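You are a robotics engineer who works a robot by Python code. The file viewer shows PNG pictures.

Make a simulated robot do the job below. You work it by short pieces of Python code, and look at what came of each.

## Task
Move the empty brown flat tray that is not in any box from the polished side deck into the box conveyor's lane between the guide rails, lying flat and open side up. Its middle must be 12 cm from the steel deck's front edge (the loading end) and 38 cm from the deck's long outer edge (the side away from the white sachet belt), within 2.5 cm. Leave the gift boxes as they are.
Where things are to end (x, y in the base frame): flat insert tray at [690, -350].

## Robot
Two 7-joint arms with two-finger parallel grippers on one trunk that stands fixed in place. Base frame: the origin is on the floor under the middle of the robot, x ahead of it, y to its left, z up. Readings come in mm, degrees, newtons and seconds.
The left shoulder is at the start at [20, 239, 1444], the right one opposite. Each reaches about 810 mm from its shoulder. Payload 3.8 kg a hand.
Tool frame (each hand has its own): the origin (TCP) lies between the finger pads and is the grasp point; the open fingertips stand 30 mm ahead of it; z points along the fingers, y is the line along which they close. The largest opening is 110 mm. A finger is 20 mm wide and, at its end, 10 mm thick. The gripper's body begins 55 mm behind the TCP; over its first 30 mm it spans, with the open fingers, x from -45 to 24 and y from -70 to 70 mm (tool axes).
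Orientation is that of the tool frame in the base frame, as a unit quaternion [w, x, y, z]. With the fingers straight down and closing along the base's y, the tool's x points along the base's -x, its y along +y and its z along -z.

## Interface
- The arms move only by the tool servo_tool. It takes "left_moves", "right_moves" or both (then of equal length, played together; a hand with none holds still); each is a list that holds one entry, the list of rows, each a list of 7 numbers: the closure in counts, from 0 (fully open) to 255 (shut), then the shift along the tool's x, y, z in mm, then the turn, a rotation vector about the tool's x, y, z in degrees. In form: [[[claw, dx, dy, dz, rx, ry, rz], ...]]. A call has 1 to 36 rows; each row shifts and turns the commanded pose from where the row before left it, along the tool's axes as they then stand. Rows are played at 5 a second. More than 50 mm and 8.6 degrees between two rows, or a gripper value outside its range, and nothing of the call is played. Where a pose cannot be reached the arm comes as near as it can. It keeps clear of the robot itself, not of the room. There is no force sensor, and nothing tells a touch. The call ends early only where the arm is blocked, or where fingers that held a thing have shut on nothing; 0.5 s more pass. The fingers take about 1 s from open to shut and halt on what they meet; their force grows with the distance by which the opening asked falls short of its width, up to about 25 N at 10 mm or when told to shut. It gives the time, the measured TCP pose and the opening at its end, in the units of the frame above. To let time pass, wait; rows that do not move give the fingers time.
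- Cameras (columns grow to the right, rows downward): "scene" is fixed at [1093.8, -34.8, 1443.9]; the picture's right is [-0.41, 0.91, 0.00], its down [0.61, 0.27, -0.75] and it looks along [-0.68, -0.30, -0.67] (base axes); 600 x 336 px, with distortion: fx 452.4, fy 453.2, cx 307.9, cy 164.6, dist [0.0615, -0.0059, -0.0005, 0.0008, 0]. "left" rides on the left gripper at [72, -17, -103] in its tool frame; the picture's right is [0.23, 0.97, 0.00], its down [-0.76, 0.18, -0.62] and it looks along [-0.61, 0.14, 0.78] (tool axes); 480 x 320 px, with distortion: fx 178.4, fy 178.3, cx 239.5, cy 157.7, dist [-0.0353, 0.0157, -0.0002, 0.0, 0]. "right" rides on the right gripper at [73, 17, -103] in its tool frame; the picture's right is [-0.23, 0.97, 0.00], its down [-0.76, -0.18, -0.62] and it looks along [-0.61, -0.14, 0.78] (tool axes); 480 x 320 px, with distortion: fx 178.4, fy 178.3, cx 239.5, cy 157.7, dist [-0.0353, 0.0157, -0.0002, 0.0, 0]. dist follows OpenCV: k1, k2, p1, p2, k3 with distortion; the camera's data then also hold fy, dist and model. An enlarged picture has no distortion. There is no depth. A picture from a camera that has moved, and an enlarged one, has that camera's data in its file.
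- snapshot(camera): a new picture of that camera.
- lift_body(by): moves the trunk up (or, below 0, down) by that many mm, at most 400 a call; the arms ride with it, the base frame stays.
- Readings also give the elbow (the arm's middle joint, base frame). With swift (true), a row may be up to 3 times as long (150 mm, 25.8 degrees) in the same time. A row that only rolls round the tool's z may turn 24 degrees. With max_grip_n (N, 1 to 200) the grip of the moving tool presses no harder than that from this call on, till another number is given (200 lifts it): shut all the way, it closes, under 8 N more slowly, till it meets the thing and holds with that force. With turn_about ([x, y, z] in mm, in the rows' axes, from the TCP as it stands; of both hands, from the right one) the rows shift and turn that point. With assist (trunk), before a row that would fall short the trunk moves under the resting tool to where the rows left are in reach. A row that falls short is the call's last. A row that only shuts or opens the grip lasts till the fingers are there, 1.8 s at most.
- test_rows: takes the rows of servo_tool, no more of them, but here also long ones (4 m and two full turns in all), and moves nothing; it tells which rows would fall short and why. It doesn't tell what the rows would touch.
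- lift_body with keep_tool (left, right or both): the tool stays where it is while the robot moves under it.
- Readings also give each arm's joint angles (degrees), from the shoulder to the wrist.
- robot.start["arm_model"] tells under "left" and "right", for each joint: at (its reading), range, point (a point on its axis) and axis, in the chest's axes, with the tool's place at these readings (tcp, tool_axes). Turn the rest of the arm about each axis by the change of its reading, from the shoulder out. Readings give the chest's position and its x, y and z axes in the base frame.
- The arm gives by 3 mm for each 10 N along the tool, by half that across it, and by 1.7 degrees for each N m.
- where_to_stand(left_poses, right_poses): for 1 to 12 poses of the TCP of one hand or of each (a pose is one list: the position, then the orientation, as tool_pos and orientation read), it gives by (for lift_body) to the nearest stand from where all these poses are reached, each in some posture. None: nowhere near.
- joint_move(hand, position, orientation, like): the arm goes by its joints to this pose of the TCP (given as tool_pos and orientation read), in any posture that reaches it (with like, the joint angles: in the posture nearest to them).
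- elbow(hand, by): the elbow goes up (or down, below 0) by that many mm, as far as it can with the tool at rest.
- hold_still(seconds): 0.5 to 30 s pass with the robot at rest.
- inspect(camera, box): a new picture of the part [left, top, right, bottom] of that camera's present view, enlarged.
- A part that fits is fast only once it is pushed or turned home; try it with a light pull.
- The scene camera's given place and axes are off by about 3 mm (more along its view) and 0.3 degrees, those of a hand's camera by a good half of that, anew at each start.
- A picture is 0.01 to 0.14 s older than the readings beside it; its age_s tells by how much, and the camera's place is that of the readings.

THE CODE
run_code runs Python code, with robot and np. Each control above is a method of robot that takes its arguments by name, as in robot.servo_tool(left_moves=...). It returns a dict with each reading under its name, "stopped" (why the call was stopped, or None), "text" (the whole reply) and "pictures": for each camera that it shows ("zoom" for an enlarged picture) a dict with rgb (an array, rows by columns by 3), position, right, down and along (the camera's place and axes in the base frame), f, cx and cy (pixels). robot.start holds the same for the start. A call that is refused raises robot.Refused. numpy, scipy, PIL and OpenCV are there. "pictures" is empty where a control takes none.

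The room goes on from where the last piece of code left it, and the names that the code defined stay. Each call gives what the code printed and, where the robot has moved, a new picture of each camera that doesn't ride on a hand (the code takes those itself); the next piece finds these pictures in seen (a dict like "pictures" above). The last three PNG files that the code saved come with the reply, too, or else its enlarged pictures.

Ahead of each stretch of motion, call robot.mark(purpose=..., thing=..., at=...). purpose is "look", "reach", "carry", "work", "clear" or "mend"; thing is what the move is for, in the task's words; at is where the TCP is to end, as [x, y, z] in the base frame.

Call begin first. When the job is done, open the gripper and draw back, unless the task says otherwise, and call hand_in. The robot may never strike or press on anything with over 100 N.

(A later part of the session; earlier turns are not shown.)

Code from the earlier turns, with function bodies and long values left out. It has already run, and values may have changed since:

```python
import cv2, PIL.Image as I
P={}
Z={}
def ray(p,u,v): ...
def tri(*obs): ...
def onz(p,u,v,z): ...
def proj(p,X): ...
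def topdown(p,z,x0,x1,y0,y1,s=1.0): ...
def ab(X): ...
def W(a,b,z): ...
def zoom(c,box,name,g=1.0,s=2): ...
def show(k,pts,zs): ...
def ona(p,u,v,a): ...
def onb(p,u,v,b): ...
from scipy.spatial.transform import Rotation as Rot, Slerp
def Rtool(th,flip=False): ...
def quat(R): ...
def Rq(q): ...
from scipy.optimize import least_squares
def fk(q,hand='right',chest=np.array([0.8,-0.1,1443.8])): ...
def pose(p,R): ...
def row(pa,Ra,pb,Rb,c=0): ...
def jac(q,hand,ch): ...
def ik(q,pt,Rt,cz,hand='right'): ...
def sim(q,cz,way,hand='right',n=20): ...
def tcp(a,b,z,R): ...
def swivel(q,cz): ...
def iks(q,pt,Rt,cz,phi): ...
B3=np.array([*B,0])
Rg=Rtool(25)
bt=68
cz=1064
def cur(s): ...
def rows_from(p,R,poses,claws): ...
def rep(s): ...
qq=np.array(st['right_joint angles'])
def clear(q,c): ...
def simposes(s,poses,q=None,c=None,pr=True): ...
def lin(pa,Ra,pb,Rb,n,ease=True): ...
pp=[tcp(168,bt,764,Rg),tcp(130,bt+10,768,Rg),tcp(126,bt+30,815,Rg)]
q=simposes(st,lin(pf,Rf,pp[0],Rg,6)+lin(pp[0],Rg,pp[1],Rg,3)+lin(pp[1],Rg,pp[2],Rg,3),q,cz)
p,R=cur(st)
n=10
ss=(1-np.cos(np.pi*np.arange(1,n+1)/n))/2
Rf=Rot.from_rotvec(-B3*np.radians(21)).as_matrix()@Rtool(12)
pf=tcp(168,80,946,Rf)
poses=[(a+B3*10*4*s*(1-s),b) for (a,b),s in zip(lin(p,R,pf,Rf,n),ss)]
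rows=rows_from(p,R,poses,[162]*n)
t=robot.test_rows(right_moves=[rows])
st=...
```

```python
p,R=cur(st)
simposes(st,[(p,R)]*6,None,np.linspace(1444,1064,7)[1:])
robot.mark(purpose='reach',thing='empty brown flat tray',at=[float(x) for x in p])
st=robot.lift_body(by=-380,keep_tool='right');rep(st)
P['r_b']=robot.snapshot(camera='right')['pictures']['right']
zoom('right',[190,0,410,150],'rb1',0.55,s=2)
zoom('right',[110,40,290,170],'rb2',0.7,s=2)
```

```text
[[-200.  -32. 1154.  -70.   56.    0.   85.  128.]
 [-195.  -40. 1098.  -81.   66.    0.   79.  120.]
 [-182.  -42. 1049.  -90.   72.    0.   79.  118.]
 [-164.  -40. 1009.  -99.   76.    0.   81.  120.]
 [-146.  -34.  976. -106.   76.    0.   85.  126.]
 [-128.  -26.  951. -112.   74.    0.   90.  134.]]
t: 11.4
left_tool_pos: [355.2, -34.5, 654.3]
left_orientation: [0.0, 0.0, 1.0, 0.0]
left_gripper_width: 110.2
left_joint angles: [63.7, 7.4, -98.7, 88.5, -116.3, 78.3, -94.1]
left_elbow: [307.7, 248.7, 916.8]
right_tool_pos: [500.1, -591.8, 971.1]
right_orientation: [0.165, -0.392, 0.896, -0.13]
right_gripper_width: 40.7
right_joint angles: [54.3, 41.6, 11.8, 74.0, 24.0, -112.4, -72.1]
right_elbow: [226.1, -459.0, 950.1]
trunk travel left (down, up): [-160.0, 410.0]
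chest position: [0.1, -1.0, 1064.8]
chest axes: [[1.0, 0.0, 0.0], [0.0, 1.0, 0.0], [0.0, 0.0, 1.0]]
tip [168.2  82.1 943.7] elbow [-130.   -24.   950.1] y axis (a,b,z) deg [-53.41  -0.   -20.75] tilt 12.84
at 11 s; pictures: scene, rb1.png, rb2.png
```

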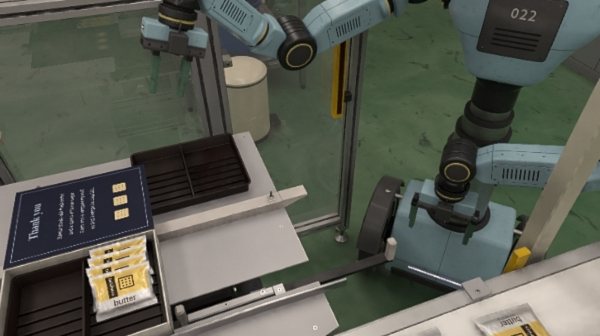

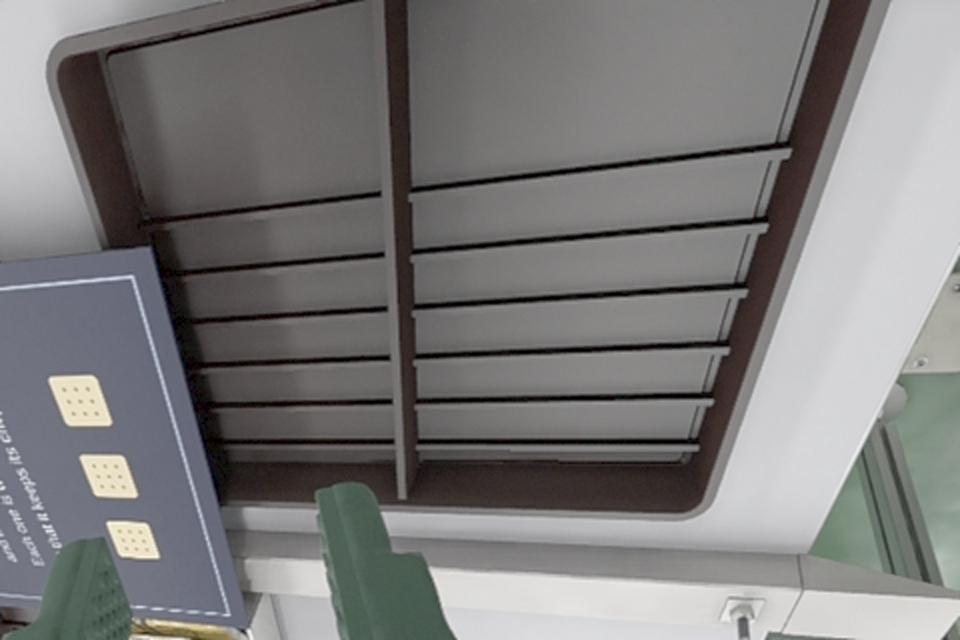

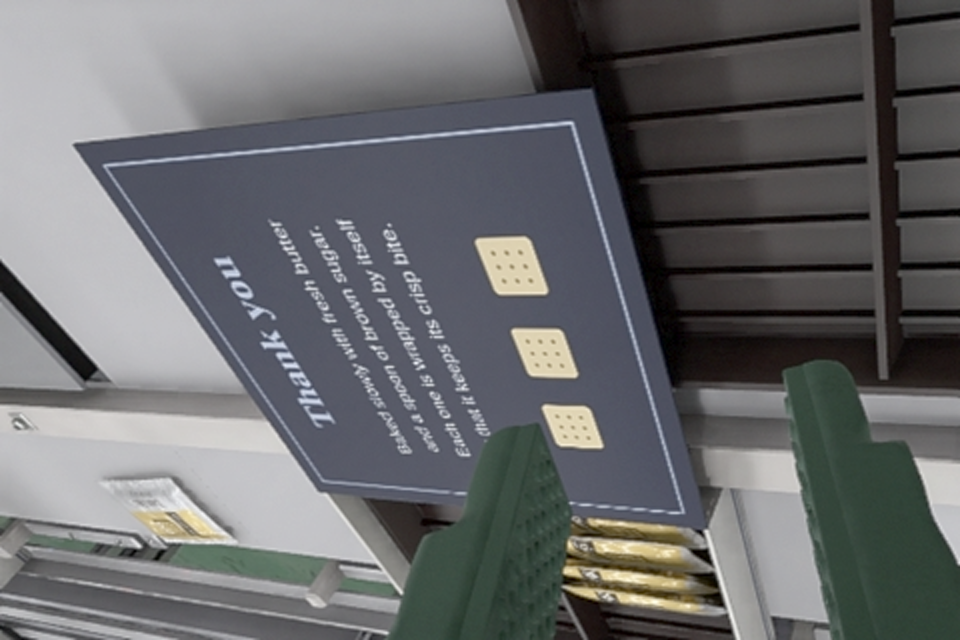

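```python
OBS=dict(corner=[('t1',969,44),('r1',112,45),('ra1',467,43)],screw=[('t1',936,85),('r1',125,72),('ra1',467,112)],
 lid=[('t1',243,273),('ra1',285,444),('rb1',150,245)],lid2=[('s3',41,89),('ra1',146,553),('rb2',74,143)],
 rib1=[('t1',877,214),('ra1',489,276),('rb1',791,153)],rib5=[('t1',943,374),('rb1',713,403)],rib3=[('t1',909,292),('rb1',746,294)],
 divn=[('ra1',486,486),('rb1',402,499)],divf=[('t1',494,146),('ra1',297,318)],
 rta=[('s1',582,207),('l1',297,180),('r1',394,148),('ra1',791,388)],rtb=[('s1',594,230),('l1',338,212),('r1',418,162),('ra1',808,416)],
 screw2=[('s1',522,323),('l1',353,297)],post=[('l3',435,282),('t3',960,68)],rail2=[('l3',247,542),('t3',670,305)],strip=[('l3',117,498),('t3',495,324)],
 hinge=[('s3',268,151),('l2',107,191),('rb2',704,528)],bolt=[('s1',493,226),('l1',237,262)])
def corr(p,x):
    M=np.stack([p['right'],p['down'],p['along']],1);q=dict(p);q['position']=p['position']+M@x[:3]
    M=M@Rot.from_rotvec(np.radians(x[3:])).as_matrix();q['right'],q['down'],q['along']=M.T;return q
def cam(k): return 1 if k[0]=='r' else 2 if k[0]=='l' else 0
def BA():
    names=list(OBS);X0=np.array([tri(*[(Z[k],u,v) for k,u,v in OBS[n]])[0] for n in names])
    sig=np.array([2,2,3,.2,.2,.2]+[1.2,1.2,1.7,.12,.12,.12]*2)
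    def f(x):
        c=x[:18].reshape(3,6);X=x[18:].reshape(-1,3);r=[x[:18]/sig]
        for n,Xi in zip(names,X):
            for k,u,v in OBS[n]:
                p=corr(Z[k],c[cam(k)]);r.append((proj(p,Xi)-[u,v])/p['f']*((Xi-p['position'])@p['along'])/0.7)
        return np.concatenate(r)
    r=least_squares(f,np.r_[np.zeros(18),X0.ravel()]);c=r.x[:18].reshape(3,6);print(c.round(2),'rms',np.sqrt(np.mean(r.fun[18:]**2)).round(2))
    for n,X in zip(names,r.x[18:].reshape(-1,3)):print(n,ab(X))
    return c
CC=BA()
def showc(k,pts,zs):
    for n,(u,v) in pts.items(): print(k,n,[list(map(float,ab(onz(corr(Z[k],CC[cam(k)]),u,v,z)))) for z in zs])
showc('rb1',dict(divL0=(372,10),divR0=(385,10),divL=(384,200),divR=(394,200),divL2=(397,490),divR2=(406,490),rimback=(52,95),rimback2=(103,243),rimfar=(100,31),rimnear=(500,516),rimfront=(800,260)),[776,779,782])
showc('t1',dict(div1=(494,147),div2=(589,498),rimback=(151,228),rimfar=(180,199),rimnear=(960,416),rimfront=(985,385)),[776,779,782])
showc('rb1',dict(divbase=(410,150),floorcorner=(108,56),ribbase=(600,163)),[755,757,759])
showc('t1',dict(floorcorner=(198,273),ribbase=(556,305)),[755,757,759])
```

```text
[[-0.5   1.16  3.33 -0.06  0.21 -0.31]
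 [ 1.82  0.04  0.14 -0.16 -0.06 -0.1 ]
 [-1.79  0.14 -0.98  0.01 -0.08 -0.07]] rms 1.03
corner [ -2.6   3.2 753.9]
screw [ 14.9  22.1 753.9]
lid [247.1  84.1 790.2]
lid2 [486.3  85.3 789.2]
rib1 [ 54.2  88.8 761.7]
rib5 [ 52.5 171.9 760.5]
rib3 [ 52.8 131.2 760.6]
divn [165.6 207.6 775.8]
divf [164.5  32.  776.4]
rta [-52.9 249.5 776. ]
rtb [-53.6 276.7 776.2]
screw2 [ 19.8 323.6 753.6]
post [-157.3  445.2  774.9]
rail2 [-44.4 488.3 772.5]
strip [ -3.3 463.8 750.9]
hinge [248.9 282.  798.5]
bolt [ 20.2 262.9 794.3]
rb1 divL0 [[167.2, 36.0, 776.0], [166.5, 35.4, 779.0], [165.9, 34.8, 782.0]]
rb1 divR0 [[163.6, 36.6, 776.0], [163.0, 36.0, 779.0], [162.4, 35.4, 782.0]]
rb1 divL [[166.7, 84.4, 776.0], [166.0, 83.2, 779.0], [165.4, 82.1, 782.0]]
rb1 divR [[163.4, 84.6, 776.0], [162.8, 83.6, 779.0], [162.2, 82.4, 782.0]]
rb1 divL2 [[167.7, 203.1, 776.0], [167.0, 200.7, 779.0], [166.4, 198.2, 782.0]]
rb1 divR2 [[163.7, 203.0, 776.0], [163.1, 200.5, 779.0], [162.5, 198.1, 782.0]]
rb1 rimback [[275.0, 40.7, 776.0], [273.2, 40.0, 779.0], [271.4, 39.3, 782.0]]
rb1 rimback2 [[274.1, 88.0, 776.0], [272.2, 86.8, 779.0], [270.4, 85.6, 782.0]]
rb1 rimfar [[251.2, 27.4, 776.0], [249.5, 26.9, 779.0], [248.0, 26.4, 782.0]]
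rb1 rimnear [[123.5, 216.1, 776.0], [123.2, 213.5, 779.0], [123.1, 210.9, 782.0]]
rb1 rimfront [[45.0, 113.7, 776.0], [45.7, 112.2, 779.0], [46.4, 110.7, 782.0]]
t1 div1 [[165.1, 30.9, 776.0], [165.2, 34.8, 779.0], [165.3, 38.6, 782.0]]
t1 div2 [[165.3, 202.7, 776.0], [165.3, 205.9, 779.0], [165.4, 209.0, 782.0]]
t1 rimback [[274.0, 33.7, 776.0], [273.6, 37.5, 779.0], [273.2, 41.4, 782.0]]
t1 rimfar [[264.1, 22.1, 776.0], [263.7, 26.1, 779.0], [263.3, 30.0, 782.0]]
t1 rimnear [[55.1, 207.5, 776.0], [55.6, 210.6, 779.0], [56.3, 213.7, 782.0]]
t1 rimfront [[44.5, 197.2, 776.0], [45.1, 200.3, 779.0], [45.7, 203.4, 782.0]]
rb1 divbase [[161.6, 78.1, 755.0], [161.3, 77.4, 757.0], [160.9, 76.8, 759.0]]
rb1 floorcorner [[261.8, 37.8, 755.0], [260.7, 37.4, 757.0], [259.6, 36.9, 759.0]]
rb1 ribbase [[102.9, 88.9, 755.0], [103.0, 88.1, 757.0], [103.0, 87.5, 759.0]]
t1 floorcorner [[264.6, 35.1, 755.0], [264.3, 37.6, 757.0], [264.1, 40.1, 759.0]]
t1 ribbase [[158.9, 91.1, 755.0], [159.0, 93.5, 757.0], [159.0, 95.8, 759.0]]
at 11 s; pictures: none, as the robot has not moved
```

```python
ag,bg,zg=165.3,70,764
pg=tcp(ag,bg,zg,Rg);p,R=cur(st);n=13
ss=(1-np.cos(np.pi*np.arange(1,n+1)/n))/2;sl=Slerp([0,1],Rot.from_matrix([R,Rg]))
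tip0=p+30*R[:,2];tip1=W(ag,bg,zg);poses=[]
for s in ss:
    u=min(1,s/0.85);u=1-(1-u)**1.5
    Ri=sl(u).as_matrix();tp=tip0+(tip1-tip0)*np.array([u,u,s]);poses.append((tp-30*Ri[:,2],Ri))
simposes(st,poses)
rows=rows_from(p,R,poses,[162]*n)
t=robot.test_rows(right_moves=[rows]);print(t['text'])
if 'every row is in reach' in t['text']:
    robot.mark(purpose='reach',thing='empty brown flat tray',at=[float(x) for x in pg])
    st=robot.servo_tool(right_moves=[rows]);rep(st)
    zoom('right',[120,30,360,190],'rc1',0.55)
    zoom('scene',[120,115,270,210],'t4',0.55)
```

```text
[[-129.  -20.  948. -113.   74.    0.   93.  140.]
 [-129.  -21.  948. -112.   73.    0.   93.  139.]
 [-130.  -21.  946. -112.   70.    0.   93.  139.]
 [-130.  -22.  945. -112.   67.    0.   92.  138.]
 [-131.  -24.  944. -111.   63.    0.   92.  136.]
 [-131.  -25.  944. -110.   58.    0.   91.  135.]
 [-131.  -26.  944. -108.   53.    0.   90.  134.]
 [-130.  -27.  945. -106.   48.    0.   90.  133.]
 [-130.  -27.  946. -104.   44.    0.   90.  133.]
 [-131.  -27.  944. -102.   41.    0.   90.  133.]
 [-132.  -27.  941. -100.   40.    0.   90.  133.]
 [-132.  -27.  940.  -99.   39.    0.   90.  133.]
 [-133.  -27.  939.  -99.   39.    0.   90.  133.]]
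rows 13 max step 22.0 3.9
every row is in reach
t: 14.3
left_tool_pos: [355.0, -34.6, 653.9]
left_orientation: [0.0, 0.0, 1.0, 0.0]
left_gripper_width: 110.2
left_joint angles: [63.7, 7.4, -98.7, 88.5, -116.3, 78.2, -94.1]
left_elbow: [307.7, 248.7, 916.8]
right_tool_pos: [492.4, -610.0, 791.1]
right_orientation: [0.201, -0.373, 0.902, 0.084]
right_gripper_width: 40.7
right_joint angles: [51.6, 41.7, 19.2, 37.9, 33.2, -98.3, -84.3]
right_elbow: [222.1, -460.6, 940.4]
right joints allow a turn about the tool's z of: [270.0, -90.0]
trunk travel left (down, up): [-160.0, 410.0]
chest position: [0.1, -1.0, 1064.7]
chest axes: [[1.0, 0.0, 0.0], [0.0, 1.0, 0.0], [0.0, 0.0, 1.0]]
tip [165.   70.3 763.9] elbow [-131.7  -27.9  940.4] y axis (a,b,z) deg [-57.3    0.05   0.09] tilt 25.16
at 14 s; pictures: scene, rc1.png, t4.png
```

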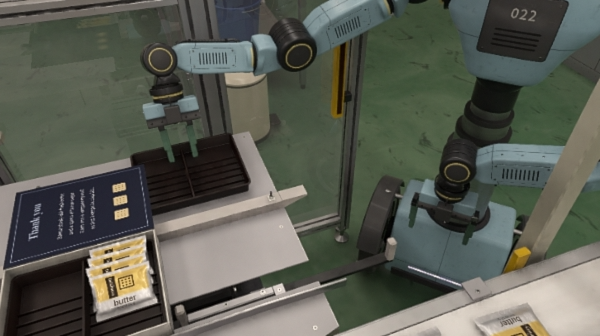

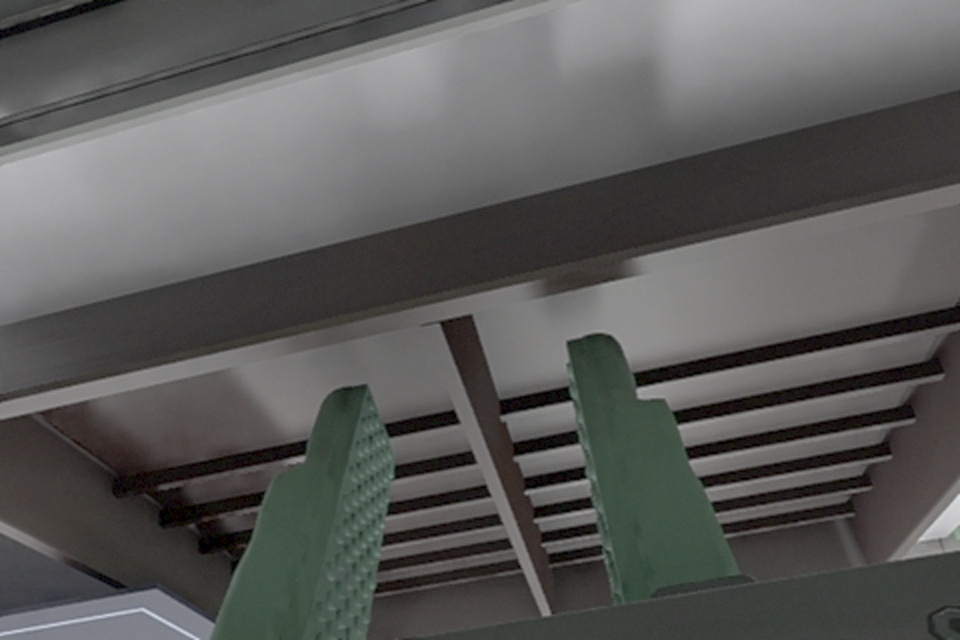

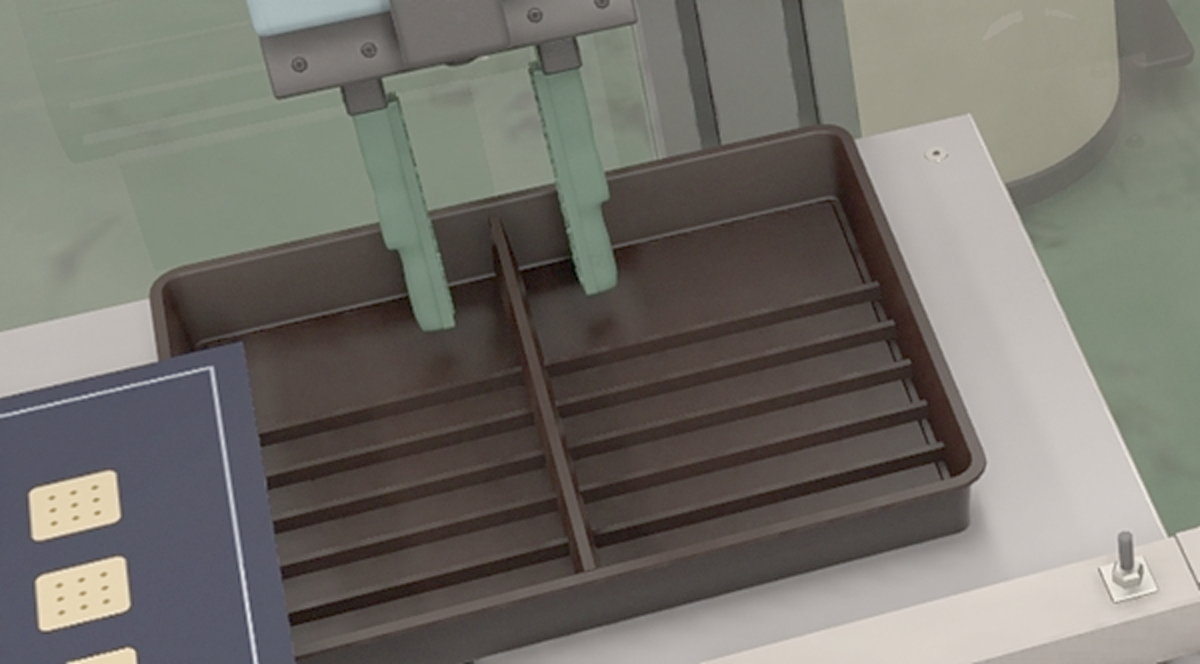

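```python
p,R=cur(st)
for sy in (-25,25): print(proj(corr(Z['t4'],CC[0]),p+R@[0,sy,30]))
zg=762;pg=tcp(ag,bg,zg,Rg)
rows=rows_from(p,R,[(pg,Rg),(pg,Rg),(pg,Rg)],[200,255,255])
robot.mark(purpose='reach',thing='empty brown flat tray',at=[float(x) for x in pg])
st=robot.servo_tool(right_moves=[rows]);rep(st)
zoom('right',[120,30,360,190],'rc2',0.55)
zoom('scene',[120,115,270,210],'t5',0.55)
```

```text
[442.43159297 335.99201952]
[598.34749284 300.12438019]
rows 3 max step 1.9 0.2
t: 15.2
left_tool_pos: [355.0, -34.6, 653.8]
left_orientation: [0.0, 0.0, 1.0, 0.0]
left_gripper_width: 110.2
left_joint angles: [63.7, 7.4, -98.7, 88.5, -116.3, 78.2, -94.1]
left_elbow: [307.7, 248.7, 916.8]
right_tool_pos: [494.3, -611.3, 790.1]
right_orientation: [0.201, -0.374, 0.901, 0.083]
right_gripper_width: 5.0
right_joint angles: [52.0, 41.8, 19.0, 36.9, 33.0, -97.8, -84.7]
right_elbow: [221.0, -459.7, 940.2]
right joints allow a turn about the tool's z of: [270.0, -90.0]
trunk travel left (down, up): [-160.0, 410.0]
chest position: [0.1, -1.0, 1064.7]
chest axes: [[1.0, 0.0, 0.0], [0.0, 1.0, 0.0], [0.0, 0.0, 1.0]]
tip [167.3  70.7 762.9] elbow [-133.1  -28.1  940.2] y axis (a,b,z) deg [-57.3   -0.08  -0.04] tilt 25.13
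at 15 s; pictures: scene, rc2.png, t5.png
```

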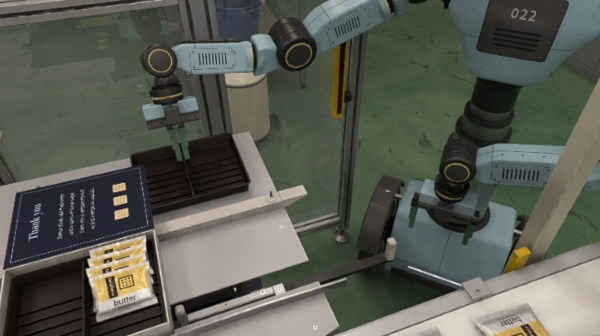

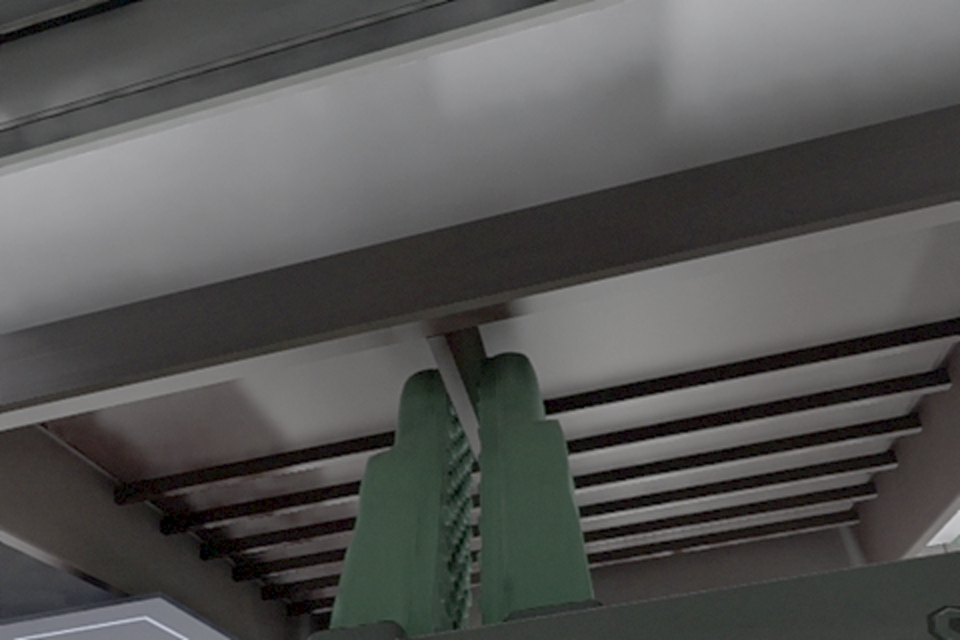

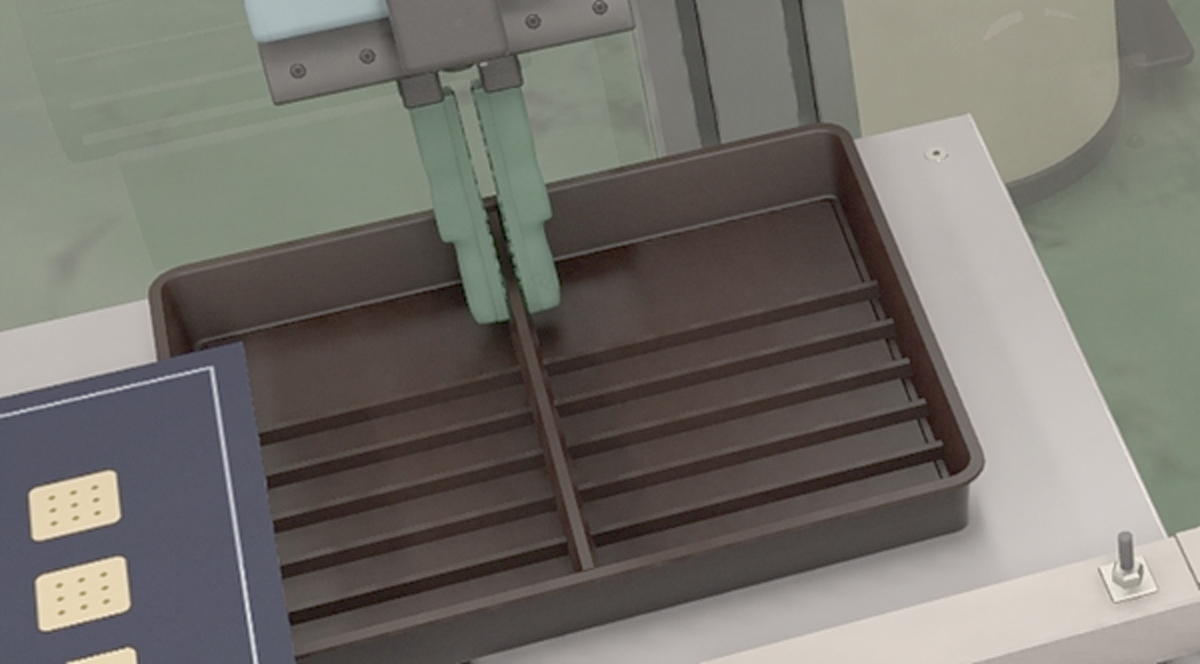

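```python
pc=tcp(166,70.4,762.5,Rg)
tips=[(164,70.4,765),(156,70.4,765.5),(145,71,765.5),(134,72,765.5),(127,73,767),(124,75,775),(123,78,790),(123,83,805),(122,88,816),(122,91,820)]
poses=[(tcp(*t,Rg),Rg) for t in tips]
simposes(st,poses)
rows=rows_from(pc,Rg,poses,[255]*len(poses))
t=robot.test_rows(right_moves=[rows]);print(t['text'])
if 'every row is in reach' in t['text']:
    robot.mark(purpose='carry',thing='empty brown flat tray',at=[float(x) for x in poses[-1][0]])
    st=robot.servo_tool(right_moves=[rows]);rep(st);pc=poses[-1][0]
    zoom('right',[120,30,360,190],'rc3',0.55)
    zoom('scene',[120,95,310,235],'t6',0.55)
```

```text
[[-134.  -29.  937.  -99.   40.    0.   89.  131.]
 [-140.  -32.  924. -101.   45.    0.   87.  128.]
 [-148.  -35.  908. -103.   51.    0.   85.  125.]
 [-156.  -38.  895. -105.   57.    0.   83.  122.]
 [-161.  -39.  888. -107.   60.    0.   82.  121.]
 [-161.  -38.  887. -108.   62.    0.   83.  122.]
 [-159.  -36.  891. -110.   63.    0.   84.  124.]
 [-155.  -33.  896. -112.   64.    0.   86.  127.]
 [-153.  -30.  900. -113.   65.    0.   88.  130.]
 [-152.  -28.  902. -113.   65.    0.   89.  132.]]
rows 10 max step 15.8 0.0
every row is in reach
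t: 17.7
left_tool_pos: [355.0, -34.6, 653.8]
left_orientation: [0.0, 0.0, 1.0, 0.0]
left_gripper_width: 110.2
left_joint angles: [63.8, 7.4, -98.7, 88.6, -116.3, 78.3, -94.1]
left_elbow: [308.8, 252.6, 915.1]
right_tool_pos: [475.3, -565.4, 846.6]
right_orientation: [0.201, -0.374, 0.902, 0.084]
right_gripper_width: 5.0
right_joint angles: [41.7, 40.2, 20.6, 64.9, 41.2, -112.0, -69.4]
right_elbow: [200.2, -457.8, 902.4]
right joints allow a turn about the tool's z of: [240.0, -110.0]
trunk travel left (down, up): [-160.0, 410.0]
chest position: [-0.6, 0.8, 1064.5]
chest axes: [[1.0, 0.0, 0.0], [0.0, 1.0, 0.0], [0.0, 0.0, 1.0]]
tip [121.4  89.8 819.4] elbow [-149.2  -41.4  902.4] y axis (a,b,z) deg [-57.3   -0.06   0.07] tilt 25.15
at 18 s; pictures: scene, rc3.png, t6.png
```

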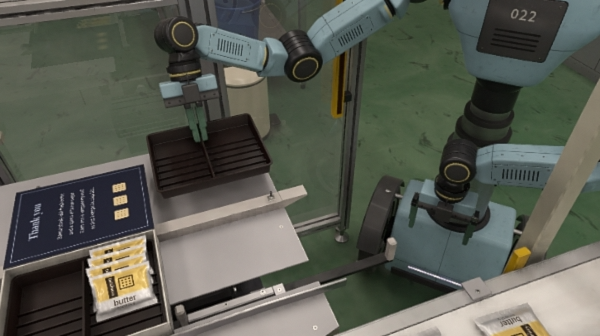

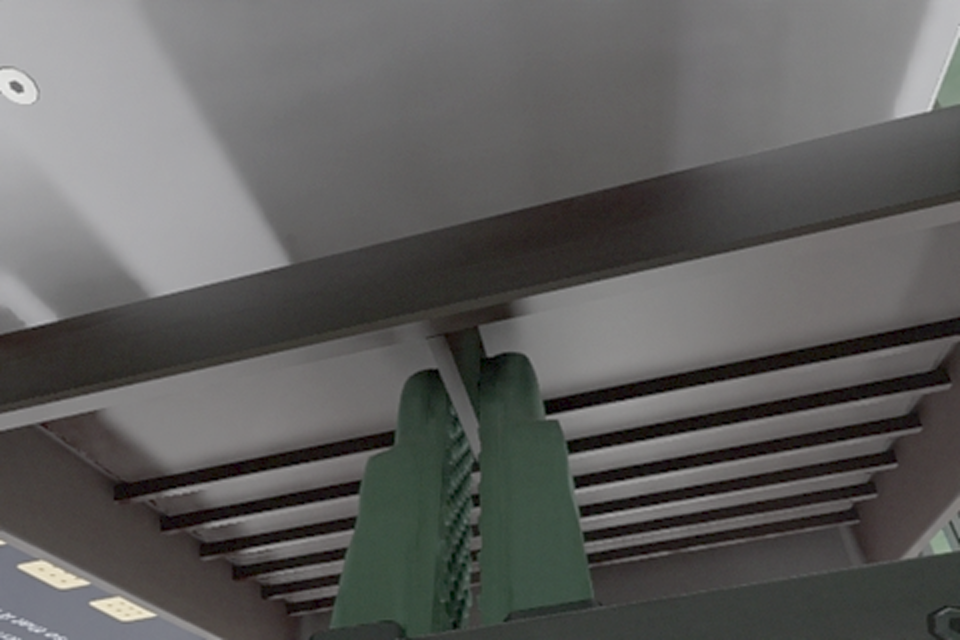

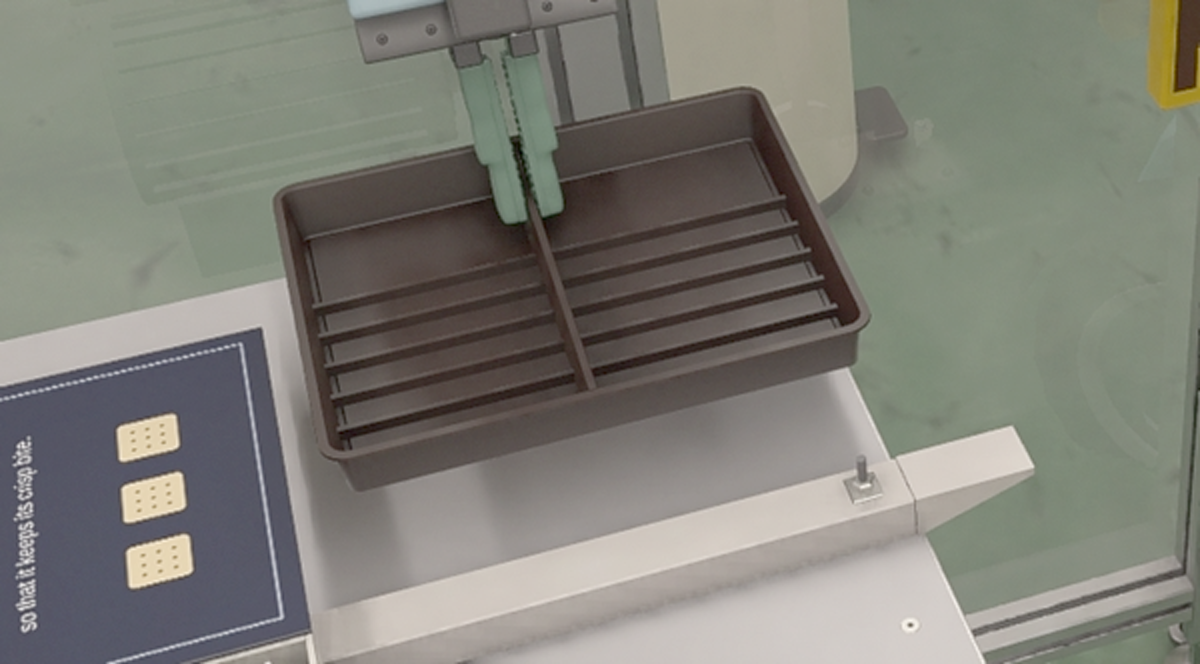

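```python
showc('t2',dict(post_r=(320,425),post_r2=(303,378),post_r3=(302,455),post_l=(222,405)),[775])
showc('t2',dict(boxbotnear=(220,635),railbot=(1199,398),strip=(1199,277)),[753.5])
showc('t2',dict(railtopin=(225,637),railtopin2=(1095,349)),[773])
showc('s2',dict(rail1bot=(316,74),rail1bot2=(66,143),frontend=(366,181)),[753.5])
showc('t6',dict(back1=(275,208),back2=(318,440),front1=(766,100),front2=(869,312),far=(500,143),near=(600,396),div=(587,388)),[836.5])
at_,bt_=113,333
n=12;ss=(1-np.cos(np.pi*np.arange(1,n+1)/n))/2
tips=[(122+(at_-122)*s,91+(bt_-91)*s,820+4*np.sin(np.pi*s)) for s in ss]
tips[-2]=(*tips[-2][:2],816);tips[-1]=(at_,bt_,807);tips+=[(at_,bt_,796),(at_,bt_,789)]
poses=[(tcp(*t,Rg),Rg) for t in tips]
simposes(st,poses+[(tcp(at_,bt_,762,Rg),Rg)])
rows=rows_from(pc,Rg,poses+[(tcp(at_,bt_,762,Rg),Rg)],[255]*(len(poses)+1))
t=robot.test_rows(right_moves=[rows]);print(t['text'])
if 'every row is in reach' in t['text']:
    robot.mark(purpose='carry',thing='empty brown flat tray',at=[float(x) for x in tcp(at_,bt_,762,Rg)])
    st=robot.servo_tool(right_moves=[rows[:-1]]);rep(st);pc=poses[-1][0]
    zoom('right',[60,20,420,260],'rc4',0.55)
    zoom('scene',[130,185,350,336],'t7',0.55)
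```

```text
t2 post_r [[224.2, 452.3, 775.0]]
t2 post_r2 [[225.4, 442.2, 775.0]]
t2 post_r3 [[228.1, 456.9, 775.0]]
t2 post_l [[239.4, 442.5, 775.0]]
t2 boxbotnear [[248.2, 472.1, 753.5]]
t2 railbot [[77.9, 488.4, 753.5]]
t2 strip [[70.1, 465.0, 753.5]]
t2 railtopin [[245.6, 484.5, 773.0]]
t2 railtopin2 [[95.0, 484.2, 773.0]]
s2 rail1bot [[-1.8, 274.4, 753.5]]
s2 rail1bot2 [[248.3, 275.4, 753.5]]
s2 frontend [[-2.1, 416.6, 753.5]]
t6 back1 [[229.2, 60.1, 836.5]]
t6 back2 [[229.6, 217.9, 836.5]]
t6 front1 [[0.8, 57.0, 836.5]]
t6 front2 [[1.2, 221.0, 836.5]]
t6 far [[126.0, 46.8, 836.5]]
t6 near [[119.4, 232.1, 836.5]]
t6 div [[123.2, 225.5, 836.5]]
[[-151.  -36.  903. -112.   65.    0.   84.  124.]
 [-150.  -29.  904. -111.   65.    0.   88.  131.]
 [-150.  -18.  904. -111.   65.    0.   94.  142.]
 [-149.   -3.  906. -110.   64.    0.  101.  146.]
 [-148.   14.  909. -109.   63.    0.  108.  146.]
 [-148.   33.  915. -107.   60.    0.  115.  146.]
 [-148.   52.  922. -104.   57.    0.  121.  146.]
 [-148.   70.  931. -102.   53.    0.  127.  146.]
 [-148.   86.  942.  -99.   49.    0.  131.  146.]
 [-149.   98.  951.  -97.   45.    0.  134.  146.]
 [-150.  105.  957.  -95.   42.    0.  136.  146.]
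 [-150.  108.  957.  -93.   40.    0.  137.  146.]
 [-152.  107.  954.  -91.   39.    0.  137.  146.]
 [-152.  107.  952.  -91.   39.    0.  137.  146.]
 [-154.  107.  947.  -87.   35.    0.  137.  146.]]
rows 15 max step 31.3 0.0
every row is in reach
t: 20.9
left_tool_pos: [355.1, -34.6, 653.8]
left_orientation: [0.0, 0.0, 1.0, 0.0]
left_gripper_width: 110.2
left_joint angles: [63.7, 7.4, -98.7, 88.6, -116.3, 78.3, -94.1]
left_elbow: [308.0, 249.2, 916.3]
right_tool_pos: [639.7, -387.1, 815.7]
right_orientation: [0.201, -0.375, 0.901, 0.084]
right_gripper_width: 5.0
right_joint angles: [61.9, 22.5, -4.0, 39.7, 35.9, -89.6, -57.8]
right_elbow: [297.4, -360.6, 949.0]
right joints allow a turn about the tool's z of: [250.0, -120.0]
trunk travel left (down, up): [-160.0, 410.0]
chest position: [-0.5, 0.8, 1065.0]
chest axes: [[1.0, 0.0, -0.0001], [0.0, 1.0, 0.0], [0.0001, 0.0, 1.0]]
tip [111.5 332.1 788.5] elbow [-149.2   96.   949. ] y axis (a,b,z) deg [-57.3   -0.2    0.04] tilt 25.17
at 21 s; pictures: scene, rc4.png, t7.png
```

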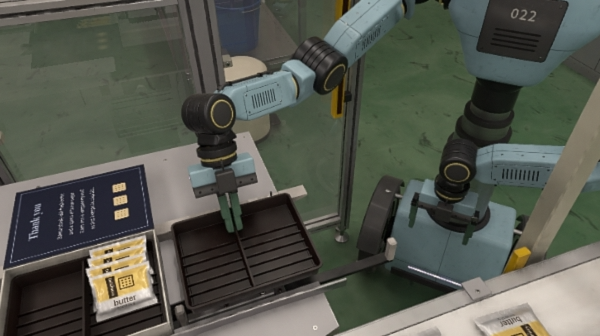

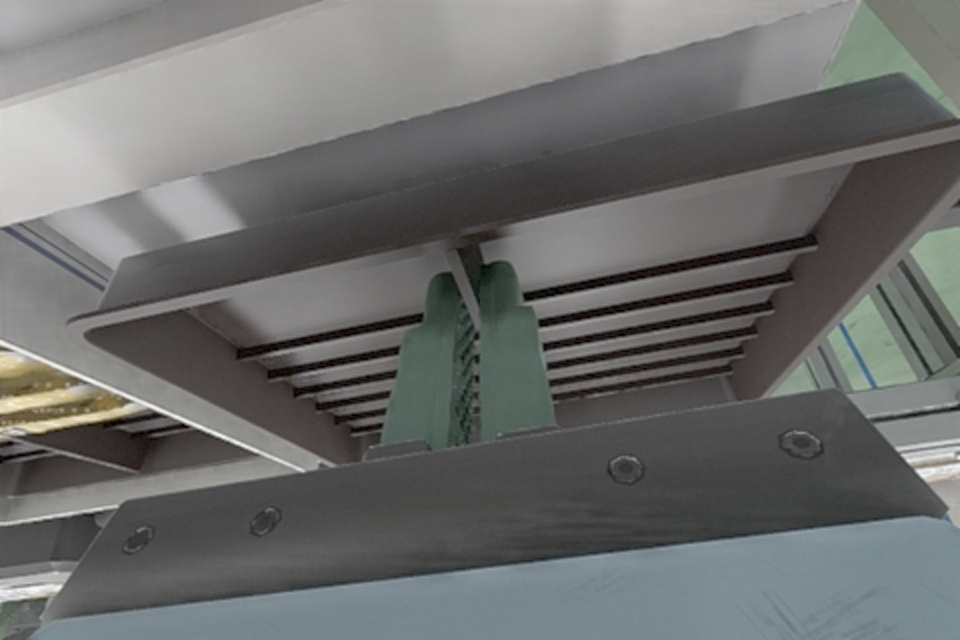

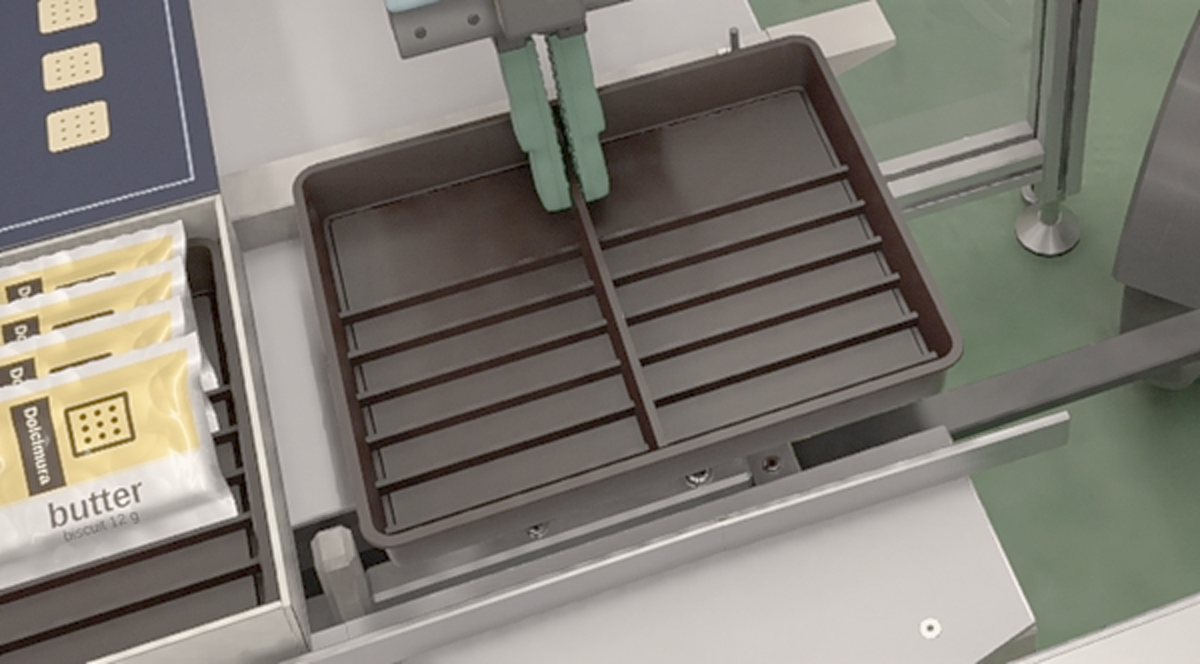

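```python
showc('t7',dict(back1=(294,192),back2=(361,530),front1=(818,50),front2=(961,347),far=(660,68),near=(660,460)),[805.5])
showc('t7',dict(base1=(400,567),base2=(935,396)),[779])
for u,v in [(1044,256),(701,369),(265,410)]: print(ab(onb(corr(Z['t2'],CC[0]),u,v,446)))
```

```text
t7 back1 [[219.0, 299.5, 805.5]]
t7 back2 [[219.8, 464.1, 805.5]]
t7 front1 [[-8.3, 298.3, 805.5]]
t7 front2 [[-7.4, 466.7, 805.5]]
t7 far [[59.8, 284.5, 805.5]]
t7 near [[113.6, 474.0, 805.5]]
t7 base1 [[210.7, 466.4, 779.0]]
t7 base2 [[2.8, 466.8, 779.0]]
[ 94.5 446.  746.1]
[159.5 446.  745.2]
[232.6 446.  774.9]
at 21 s; pictures: none, as the robot has not moved
```

```python
tips=[(114,334,783),(114.5,335,773),(114.5,335,765.5),(114.5,335,762.3)]
poses=[(tcp(*t,Rg),Rg) for t in tips]
rows=rows_from(pc,Rg,poses,[255]*len(poses))
robot.mark(purpose='carry',thing='empty brown flat tray',at=[float(x) for x in poses[-1][0]])
st=robot.servo_tool(right_moves=[rows]);rep(st);pc=poses[-1][0]
zoom('right',[60,20,420,260],'rc5',0.55)
zoom('scene',[130,185,350,336],'t8',0.55)
```

```text
rows 4 max step 10.1 0.0
t: 22.0
left_tool_pos: [355.0, -34.5, 653.9]
left_orientation: [0.0, 0.0, 1.0, 0.0]
left_gripper_width: 110.2
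left_joint angles: [63.7, 7.4, -98.7, 88.5, -116.3, 78.3, -94.1]
left_elbow: [308.0, 249.2, 916.3]
right_tool_pos: [640.7, -387.1, 790.3]
right_orientation: [0.202, -0.374, 0.901, 0.085]
right_gripper_width: 5.0
right_joint angles: [61.8, 21.8, -4.1, 35.1, 35.7, -85.3, -60.0]
right_elbow: [301.4, -357.1, 948.6]
right joints allow a turn about the tool's z of: [250.0, -110.0]
trunk travel left (down, up): [-160.0, 410.0]
chest position: [0.9, -0.5, 1065.1]
chest axes: [[1.0, 0.0, 0.0002], [0.0, 1.0, -0.0001], [-0.0002, 0.0001, 1.0]]
tip [112.2 332.9 763.2] elbow [-148.8  101.3  948.6] y axis (a,b,z) deg [-57.3   -0.11   0.12] tilt 25.32
at 22 s; pictures: scene, rc5.png, t8.png
```

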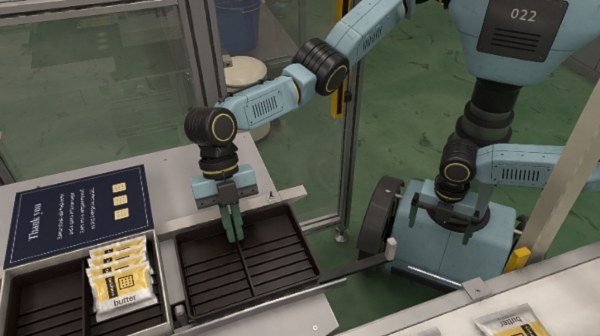

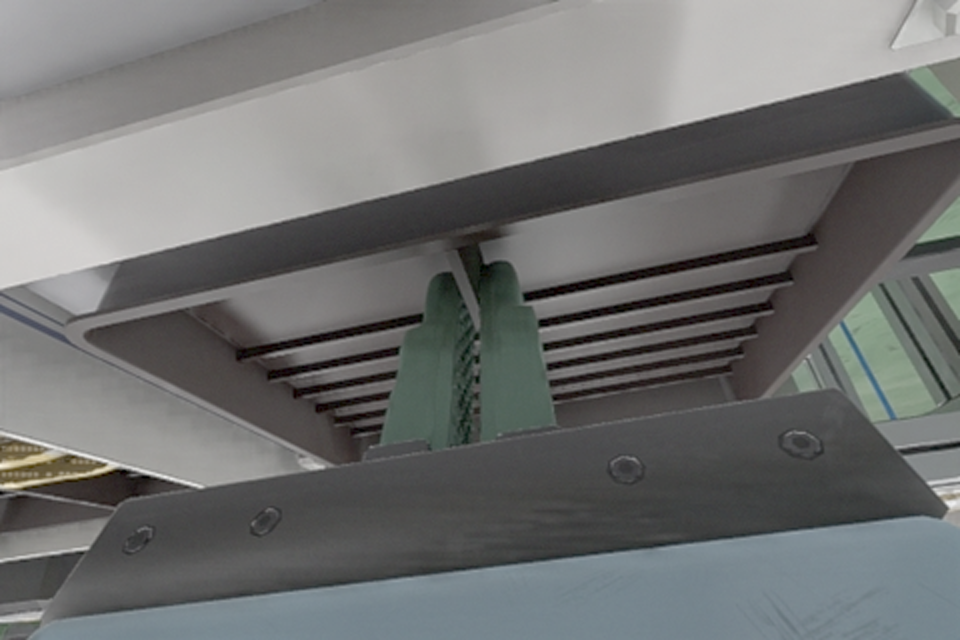

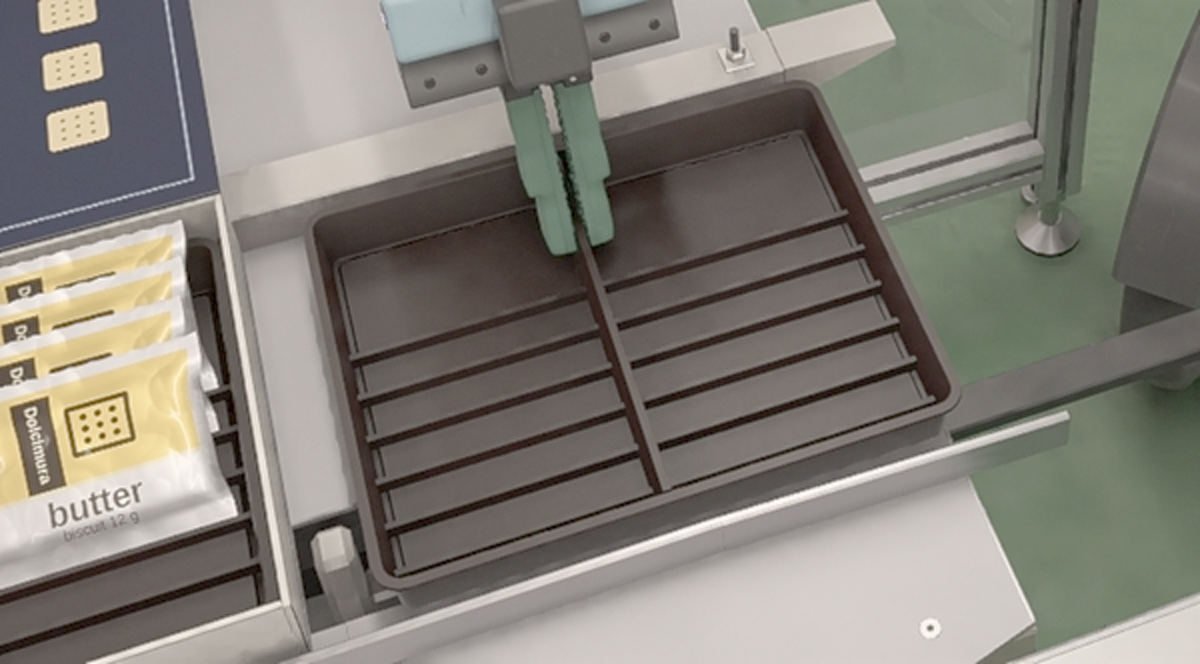

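```python
rows=[[170,0,0,0,0,0,0],[160,0,0,-10,0,0,0],[130,0,0,-22,0,0,0],[80,0,0,-30,0,0,0],[30,0,0,-30,0,0,0],[0,0,0,-20,0,0,0],[0,0,0,-8,0,0,0]]
pe=pc-120*Rg[:,2]
simposes(st,lin(pc,Rg,pe,Rg,4))
t=robot.test_rows(right_moves=[rows]);print(t['text'])
if 'every row is in reach' in t['text']:
    robot.mark(purpose='clear',thing='empty brown flat tray',at=[float(x) for x in pe])
    st=robot.servo_tool(right_moves=[rows]);rep(st)
    zoom('right',[100,0,400,200],'rc6',0.55)
    zoom('scene',[130,185,350,336],'t9',0.55)
    s=robot.snapshot(camera='scene')['pictures']['scene']
    d=np.abs(s['rgb'].astype(int)-P['scene']['rgb'].astype(int)).sum(2)
    I.fromarray(np.clip(d*2,0,255).astype('u1')).save('diff.png')
```

```text
[[-149.   95.  950.  -88.   38.    0.  134.  146.]
 [-144.   82.  949.  -95.   46.    0.  130.  146.]
 [-138.   72.  956. -101.   51.    0.  127.  146.]
 [-136.   69.  961. -104.   52.    0.  126.  146.]]
every row is in reach
t: 24.3
left_tool_pos: [355.1, -34.6, 653.8]
left_orientation: [0.0, 0.0, 1.0, 0.0]
left_gripper_width: 110.2
left_joint angles: [63.7, 7.4, -98.7, 88.5, -116.3, 78.3, -94.1]
left_elbow: [308.0, 249.2, 916.3]
right_tool_pos: [605.2, -423.9, 898.5]
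right_orientation: [0.198, -0.376, 0.901, 0.086]
right_gripper_width: 109.6
right_joint angles: [62.9, 28.3, -1.8, 52.3, 38.8, -104.1, -54.6]
right_elbow: [286.3, -392.6, 961.7]
right joints allow a turn about the tool's z of: [260.0, -120.0]
trunk travel left (down, up): [-160.0, 410.0]
chest position: [1.1, -0.6, 1065.0]
chest axes: [[1.0, 0.0, -0.0001], [0.0, 1.0, 0.0], [0.0001, 0.0, 1.0]]
tip [113.  281.6 871.3] elbow [-134.4   65.5  961.7] y axis (a,b,z) deg [-57.29  -0.38   0.35] tilt 24.93
at 24 s; pictures: scene, rc6.png, t9.png, diff.png
```

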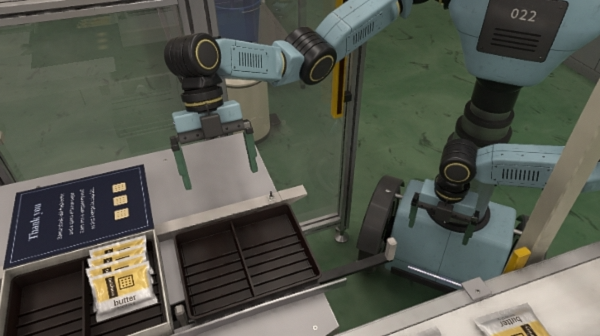

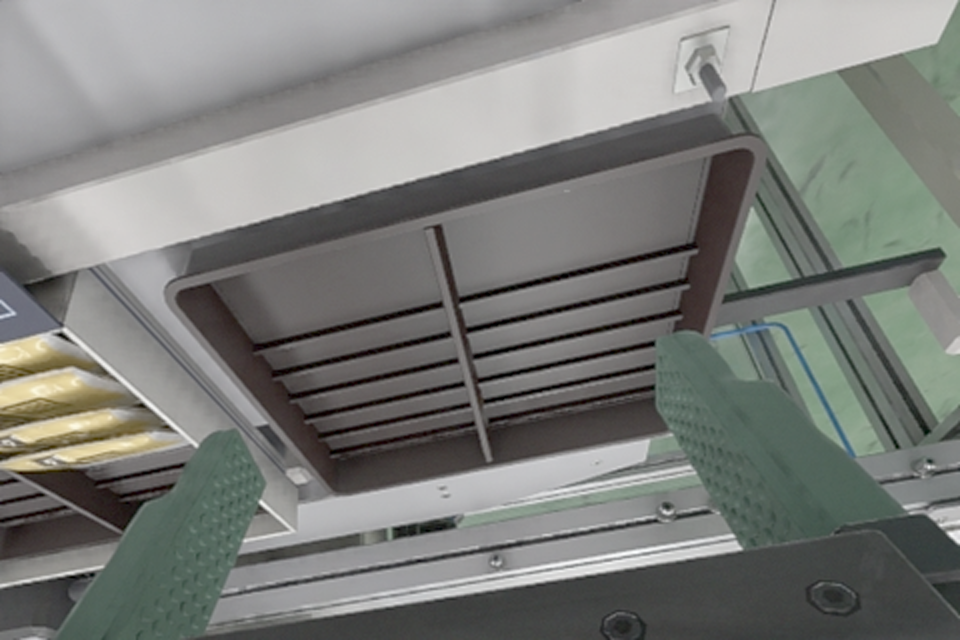

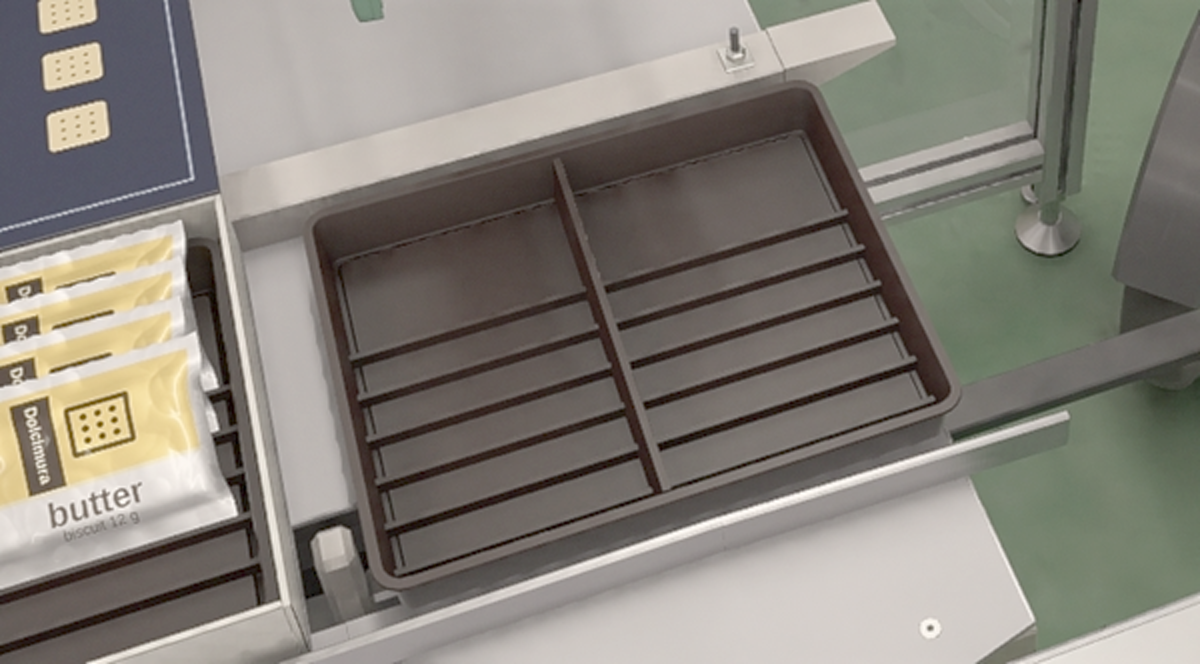

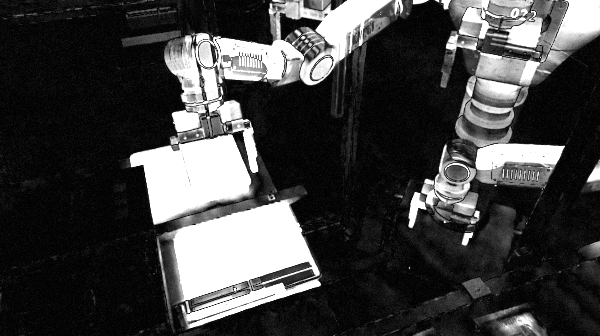

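```python
pz=corr(Z['t9'],CC[0]);g=lambda u,v:ab(onz(pz,u,v,780))
ac=np.mean([g(306,235)[0],g(372,572)[0],g(820,94)[0],g(960,392)[0]]);bc=np.mean([g(560,142)[1],g(665,504)[1]])
print('from front edge',ac+2.5,'from outer edge',bc-3.2,'base',W(ac,bc,0)[:2],'off',np.linalg.norm(W(ac,bc,0)[:2]-[690,-350]))
for n,o in dict(div_far=((557,160),(429,228)),rib1=((848,213),(697,252)),rib1b=((350,357),(253,351))).items():
    X,e=tri((pz,*o[0]),(corr(Z['rc6'],CC[1]),*o[1]));print(n,ab(X),e)
```

```text
from front edge 108.77499999999999 from outer edge 378.8 base [ 680.26256358 -339.03298276] off 14.666053837319692
div_far [110.7 295.4 777.5] [0.5, 0.5]
rib1 [ -1.6 353.3 759.1] [0.4, 0.4]
rib1b [212.6 352.4 758.4] [0.7, 0.7]
at 24 s; pictures: none, as the robot has not moved
```

Request:
hand_in()

```text
Handed in.
```

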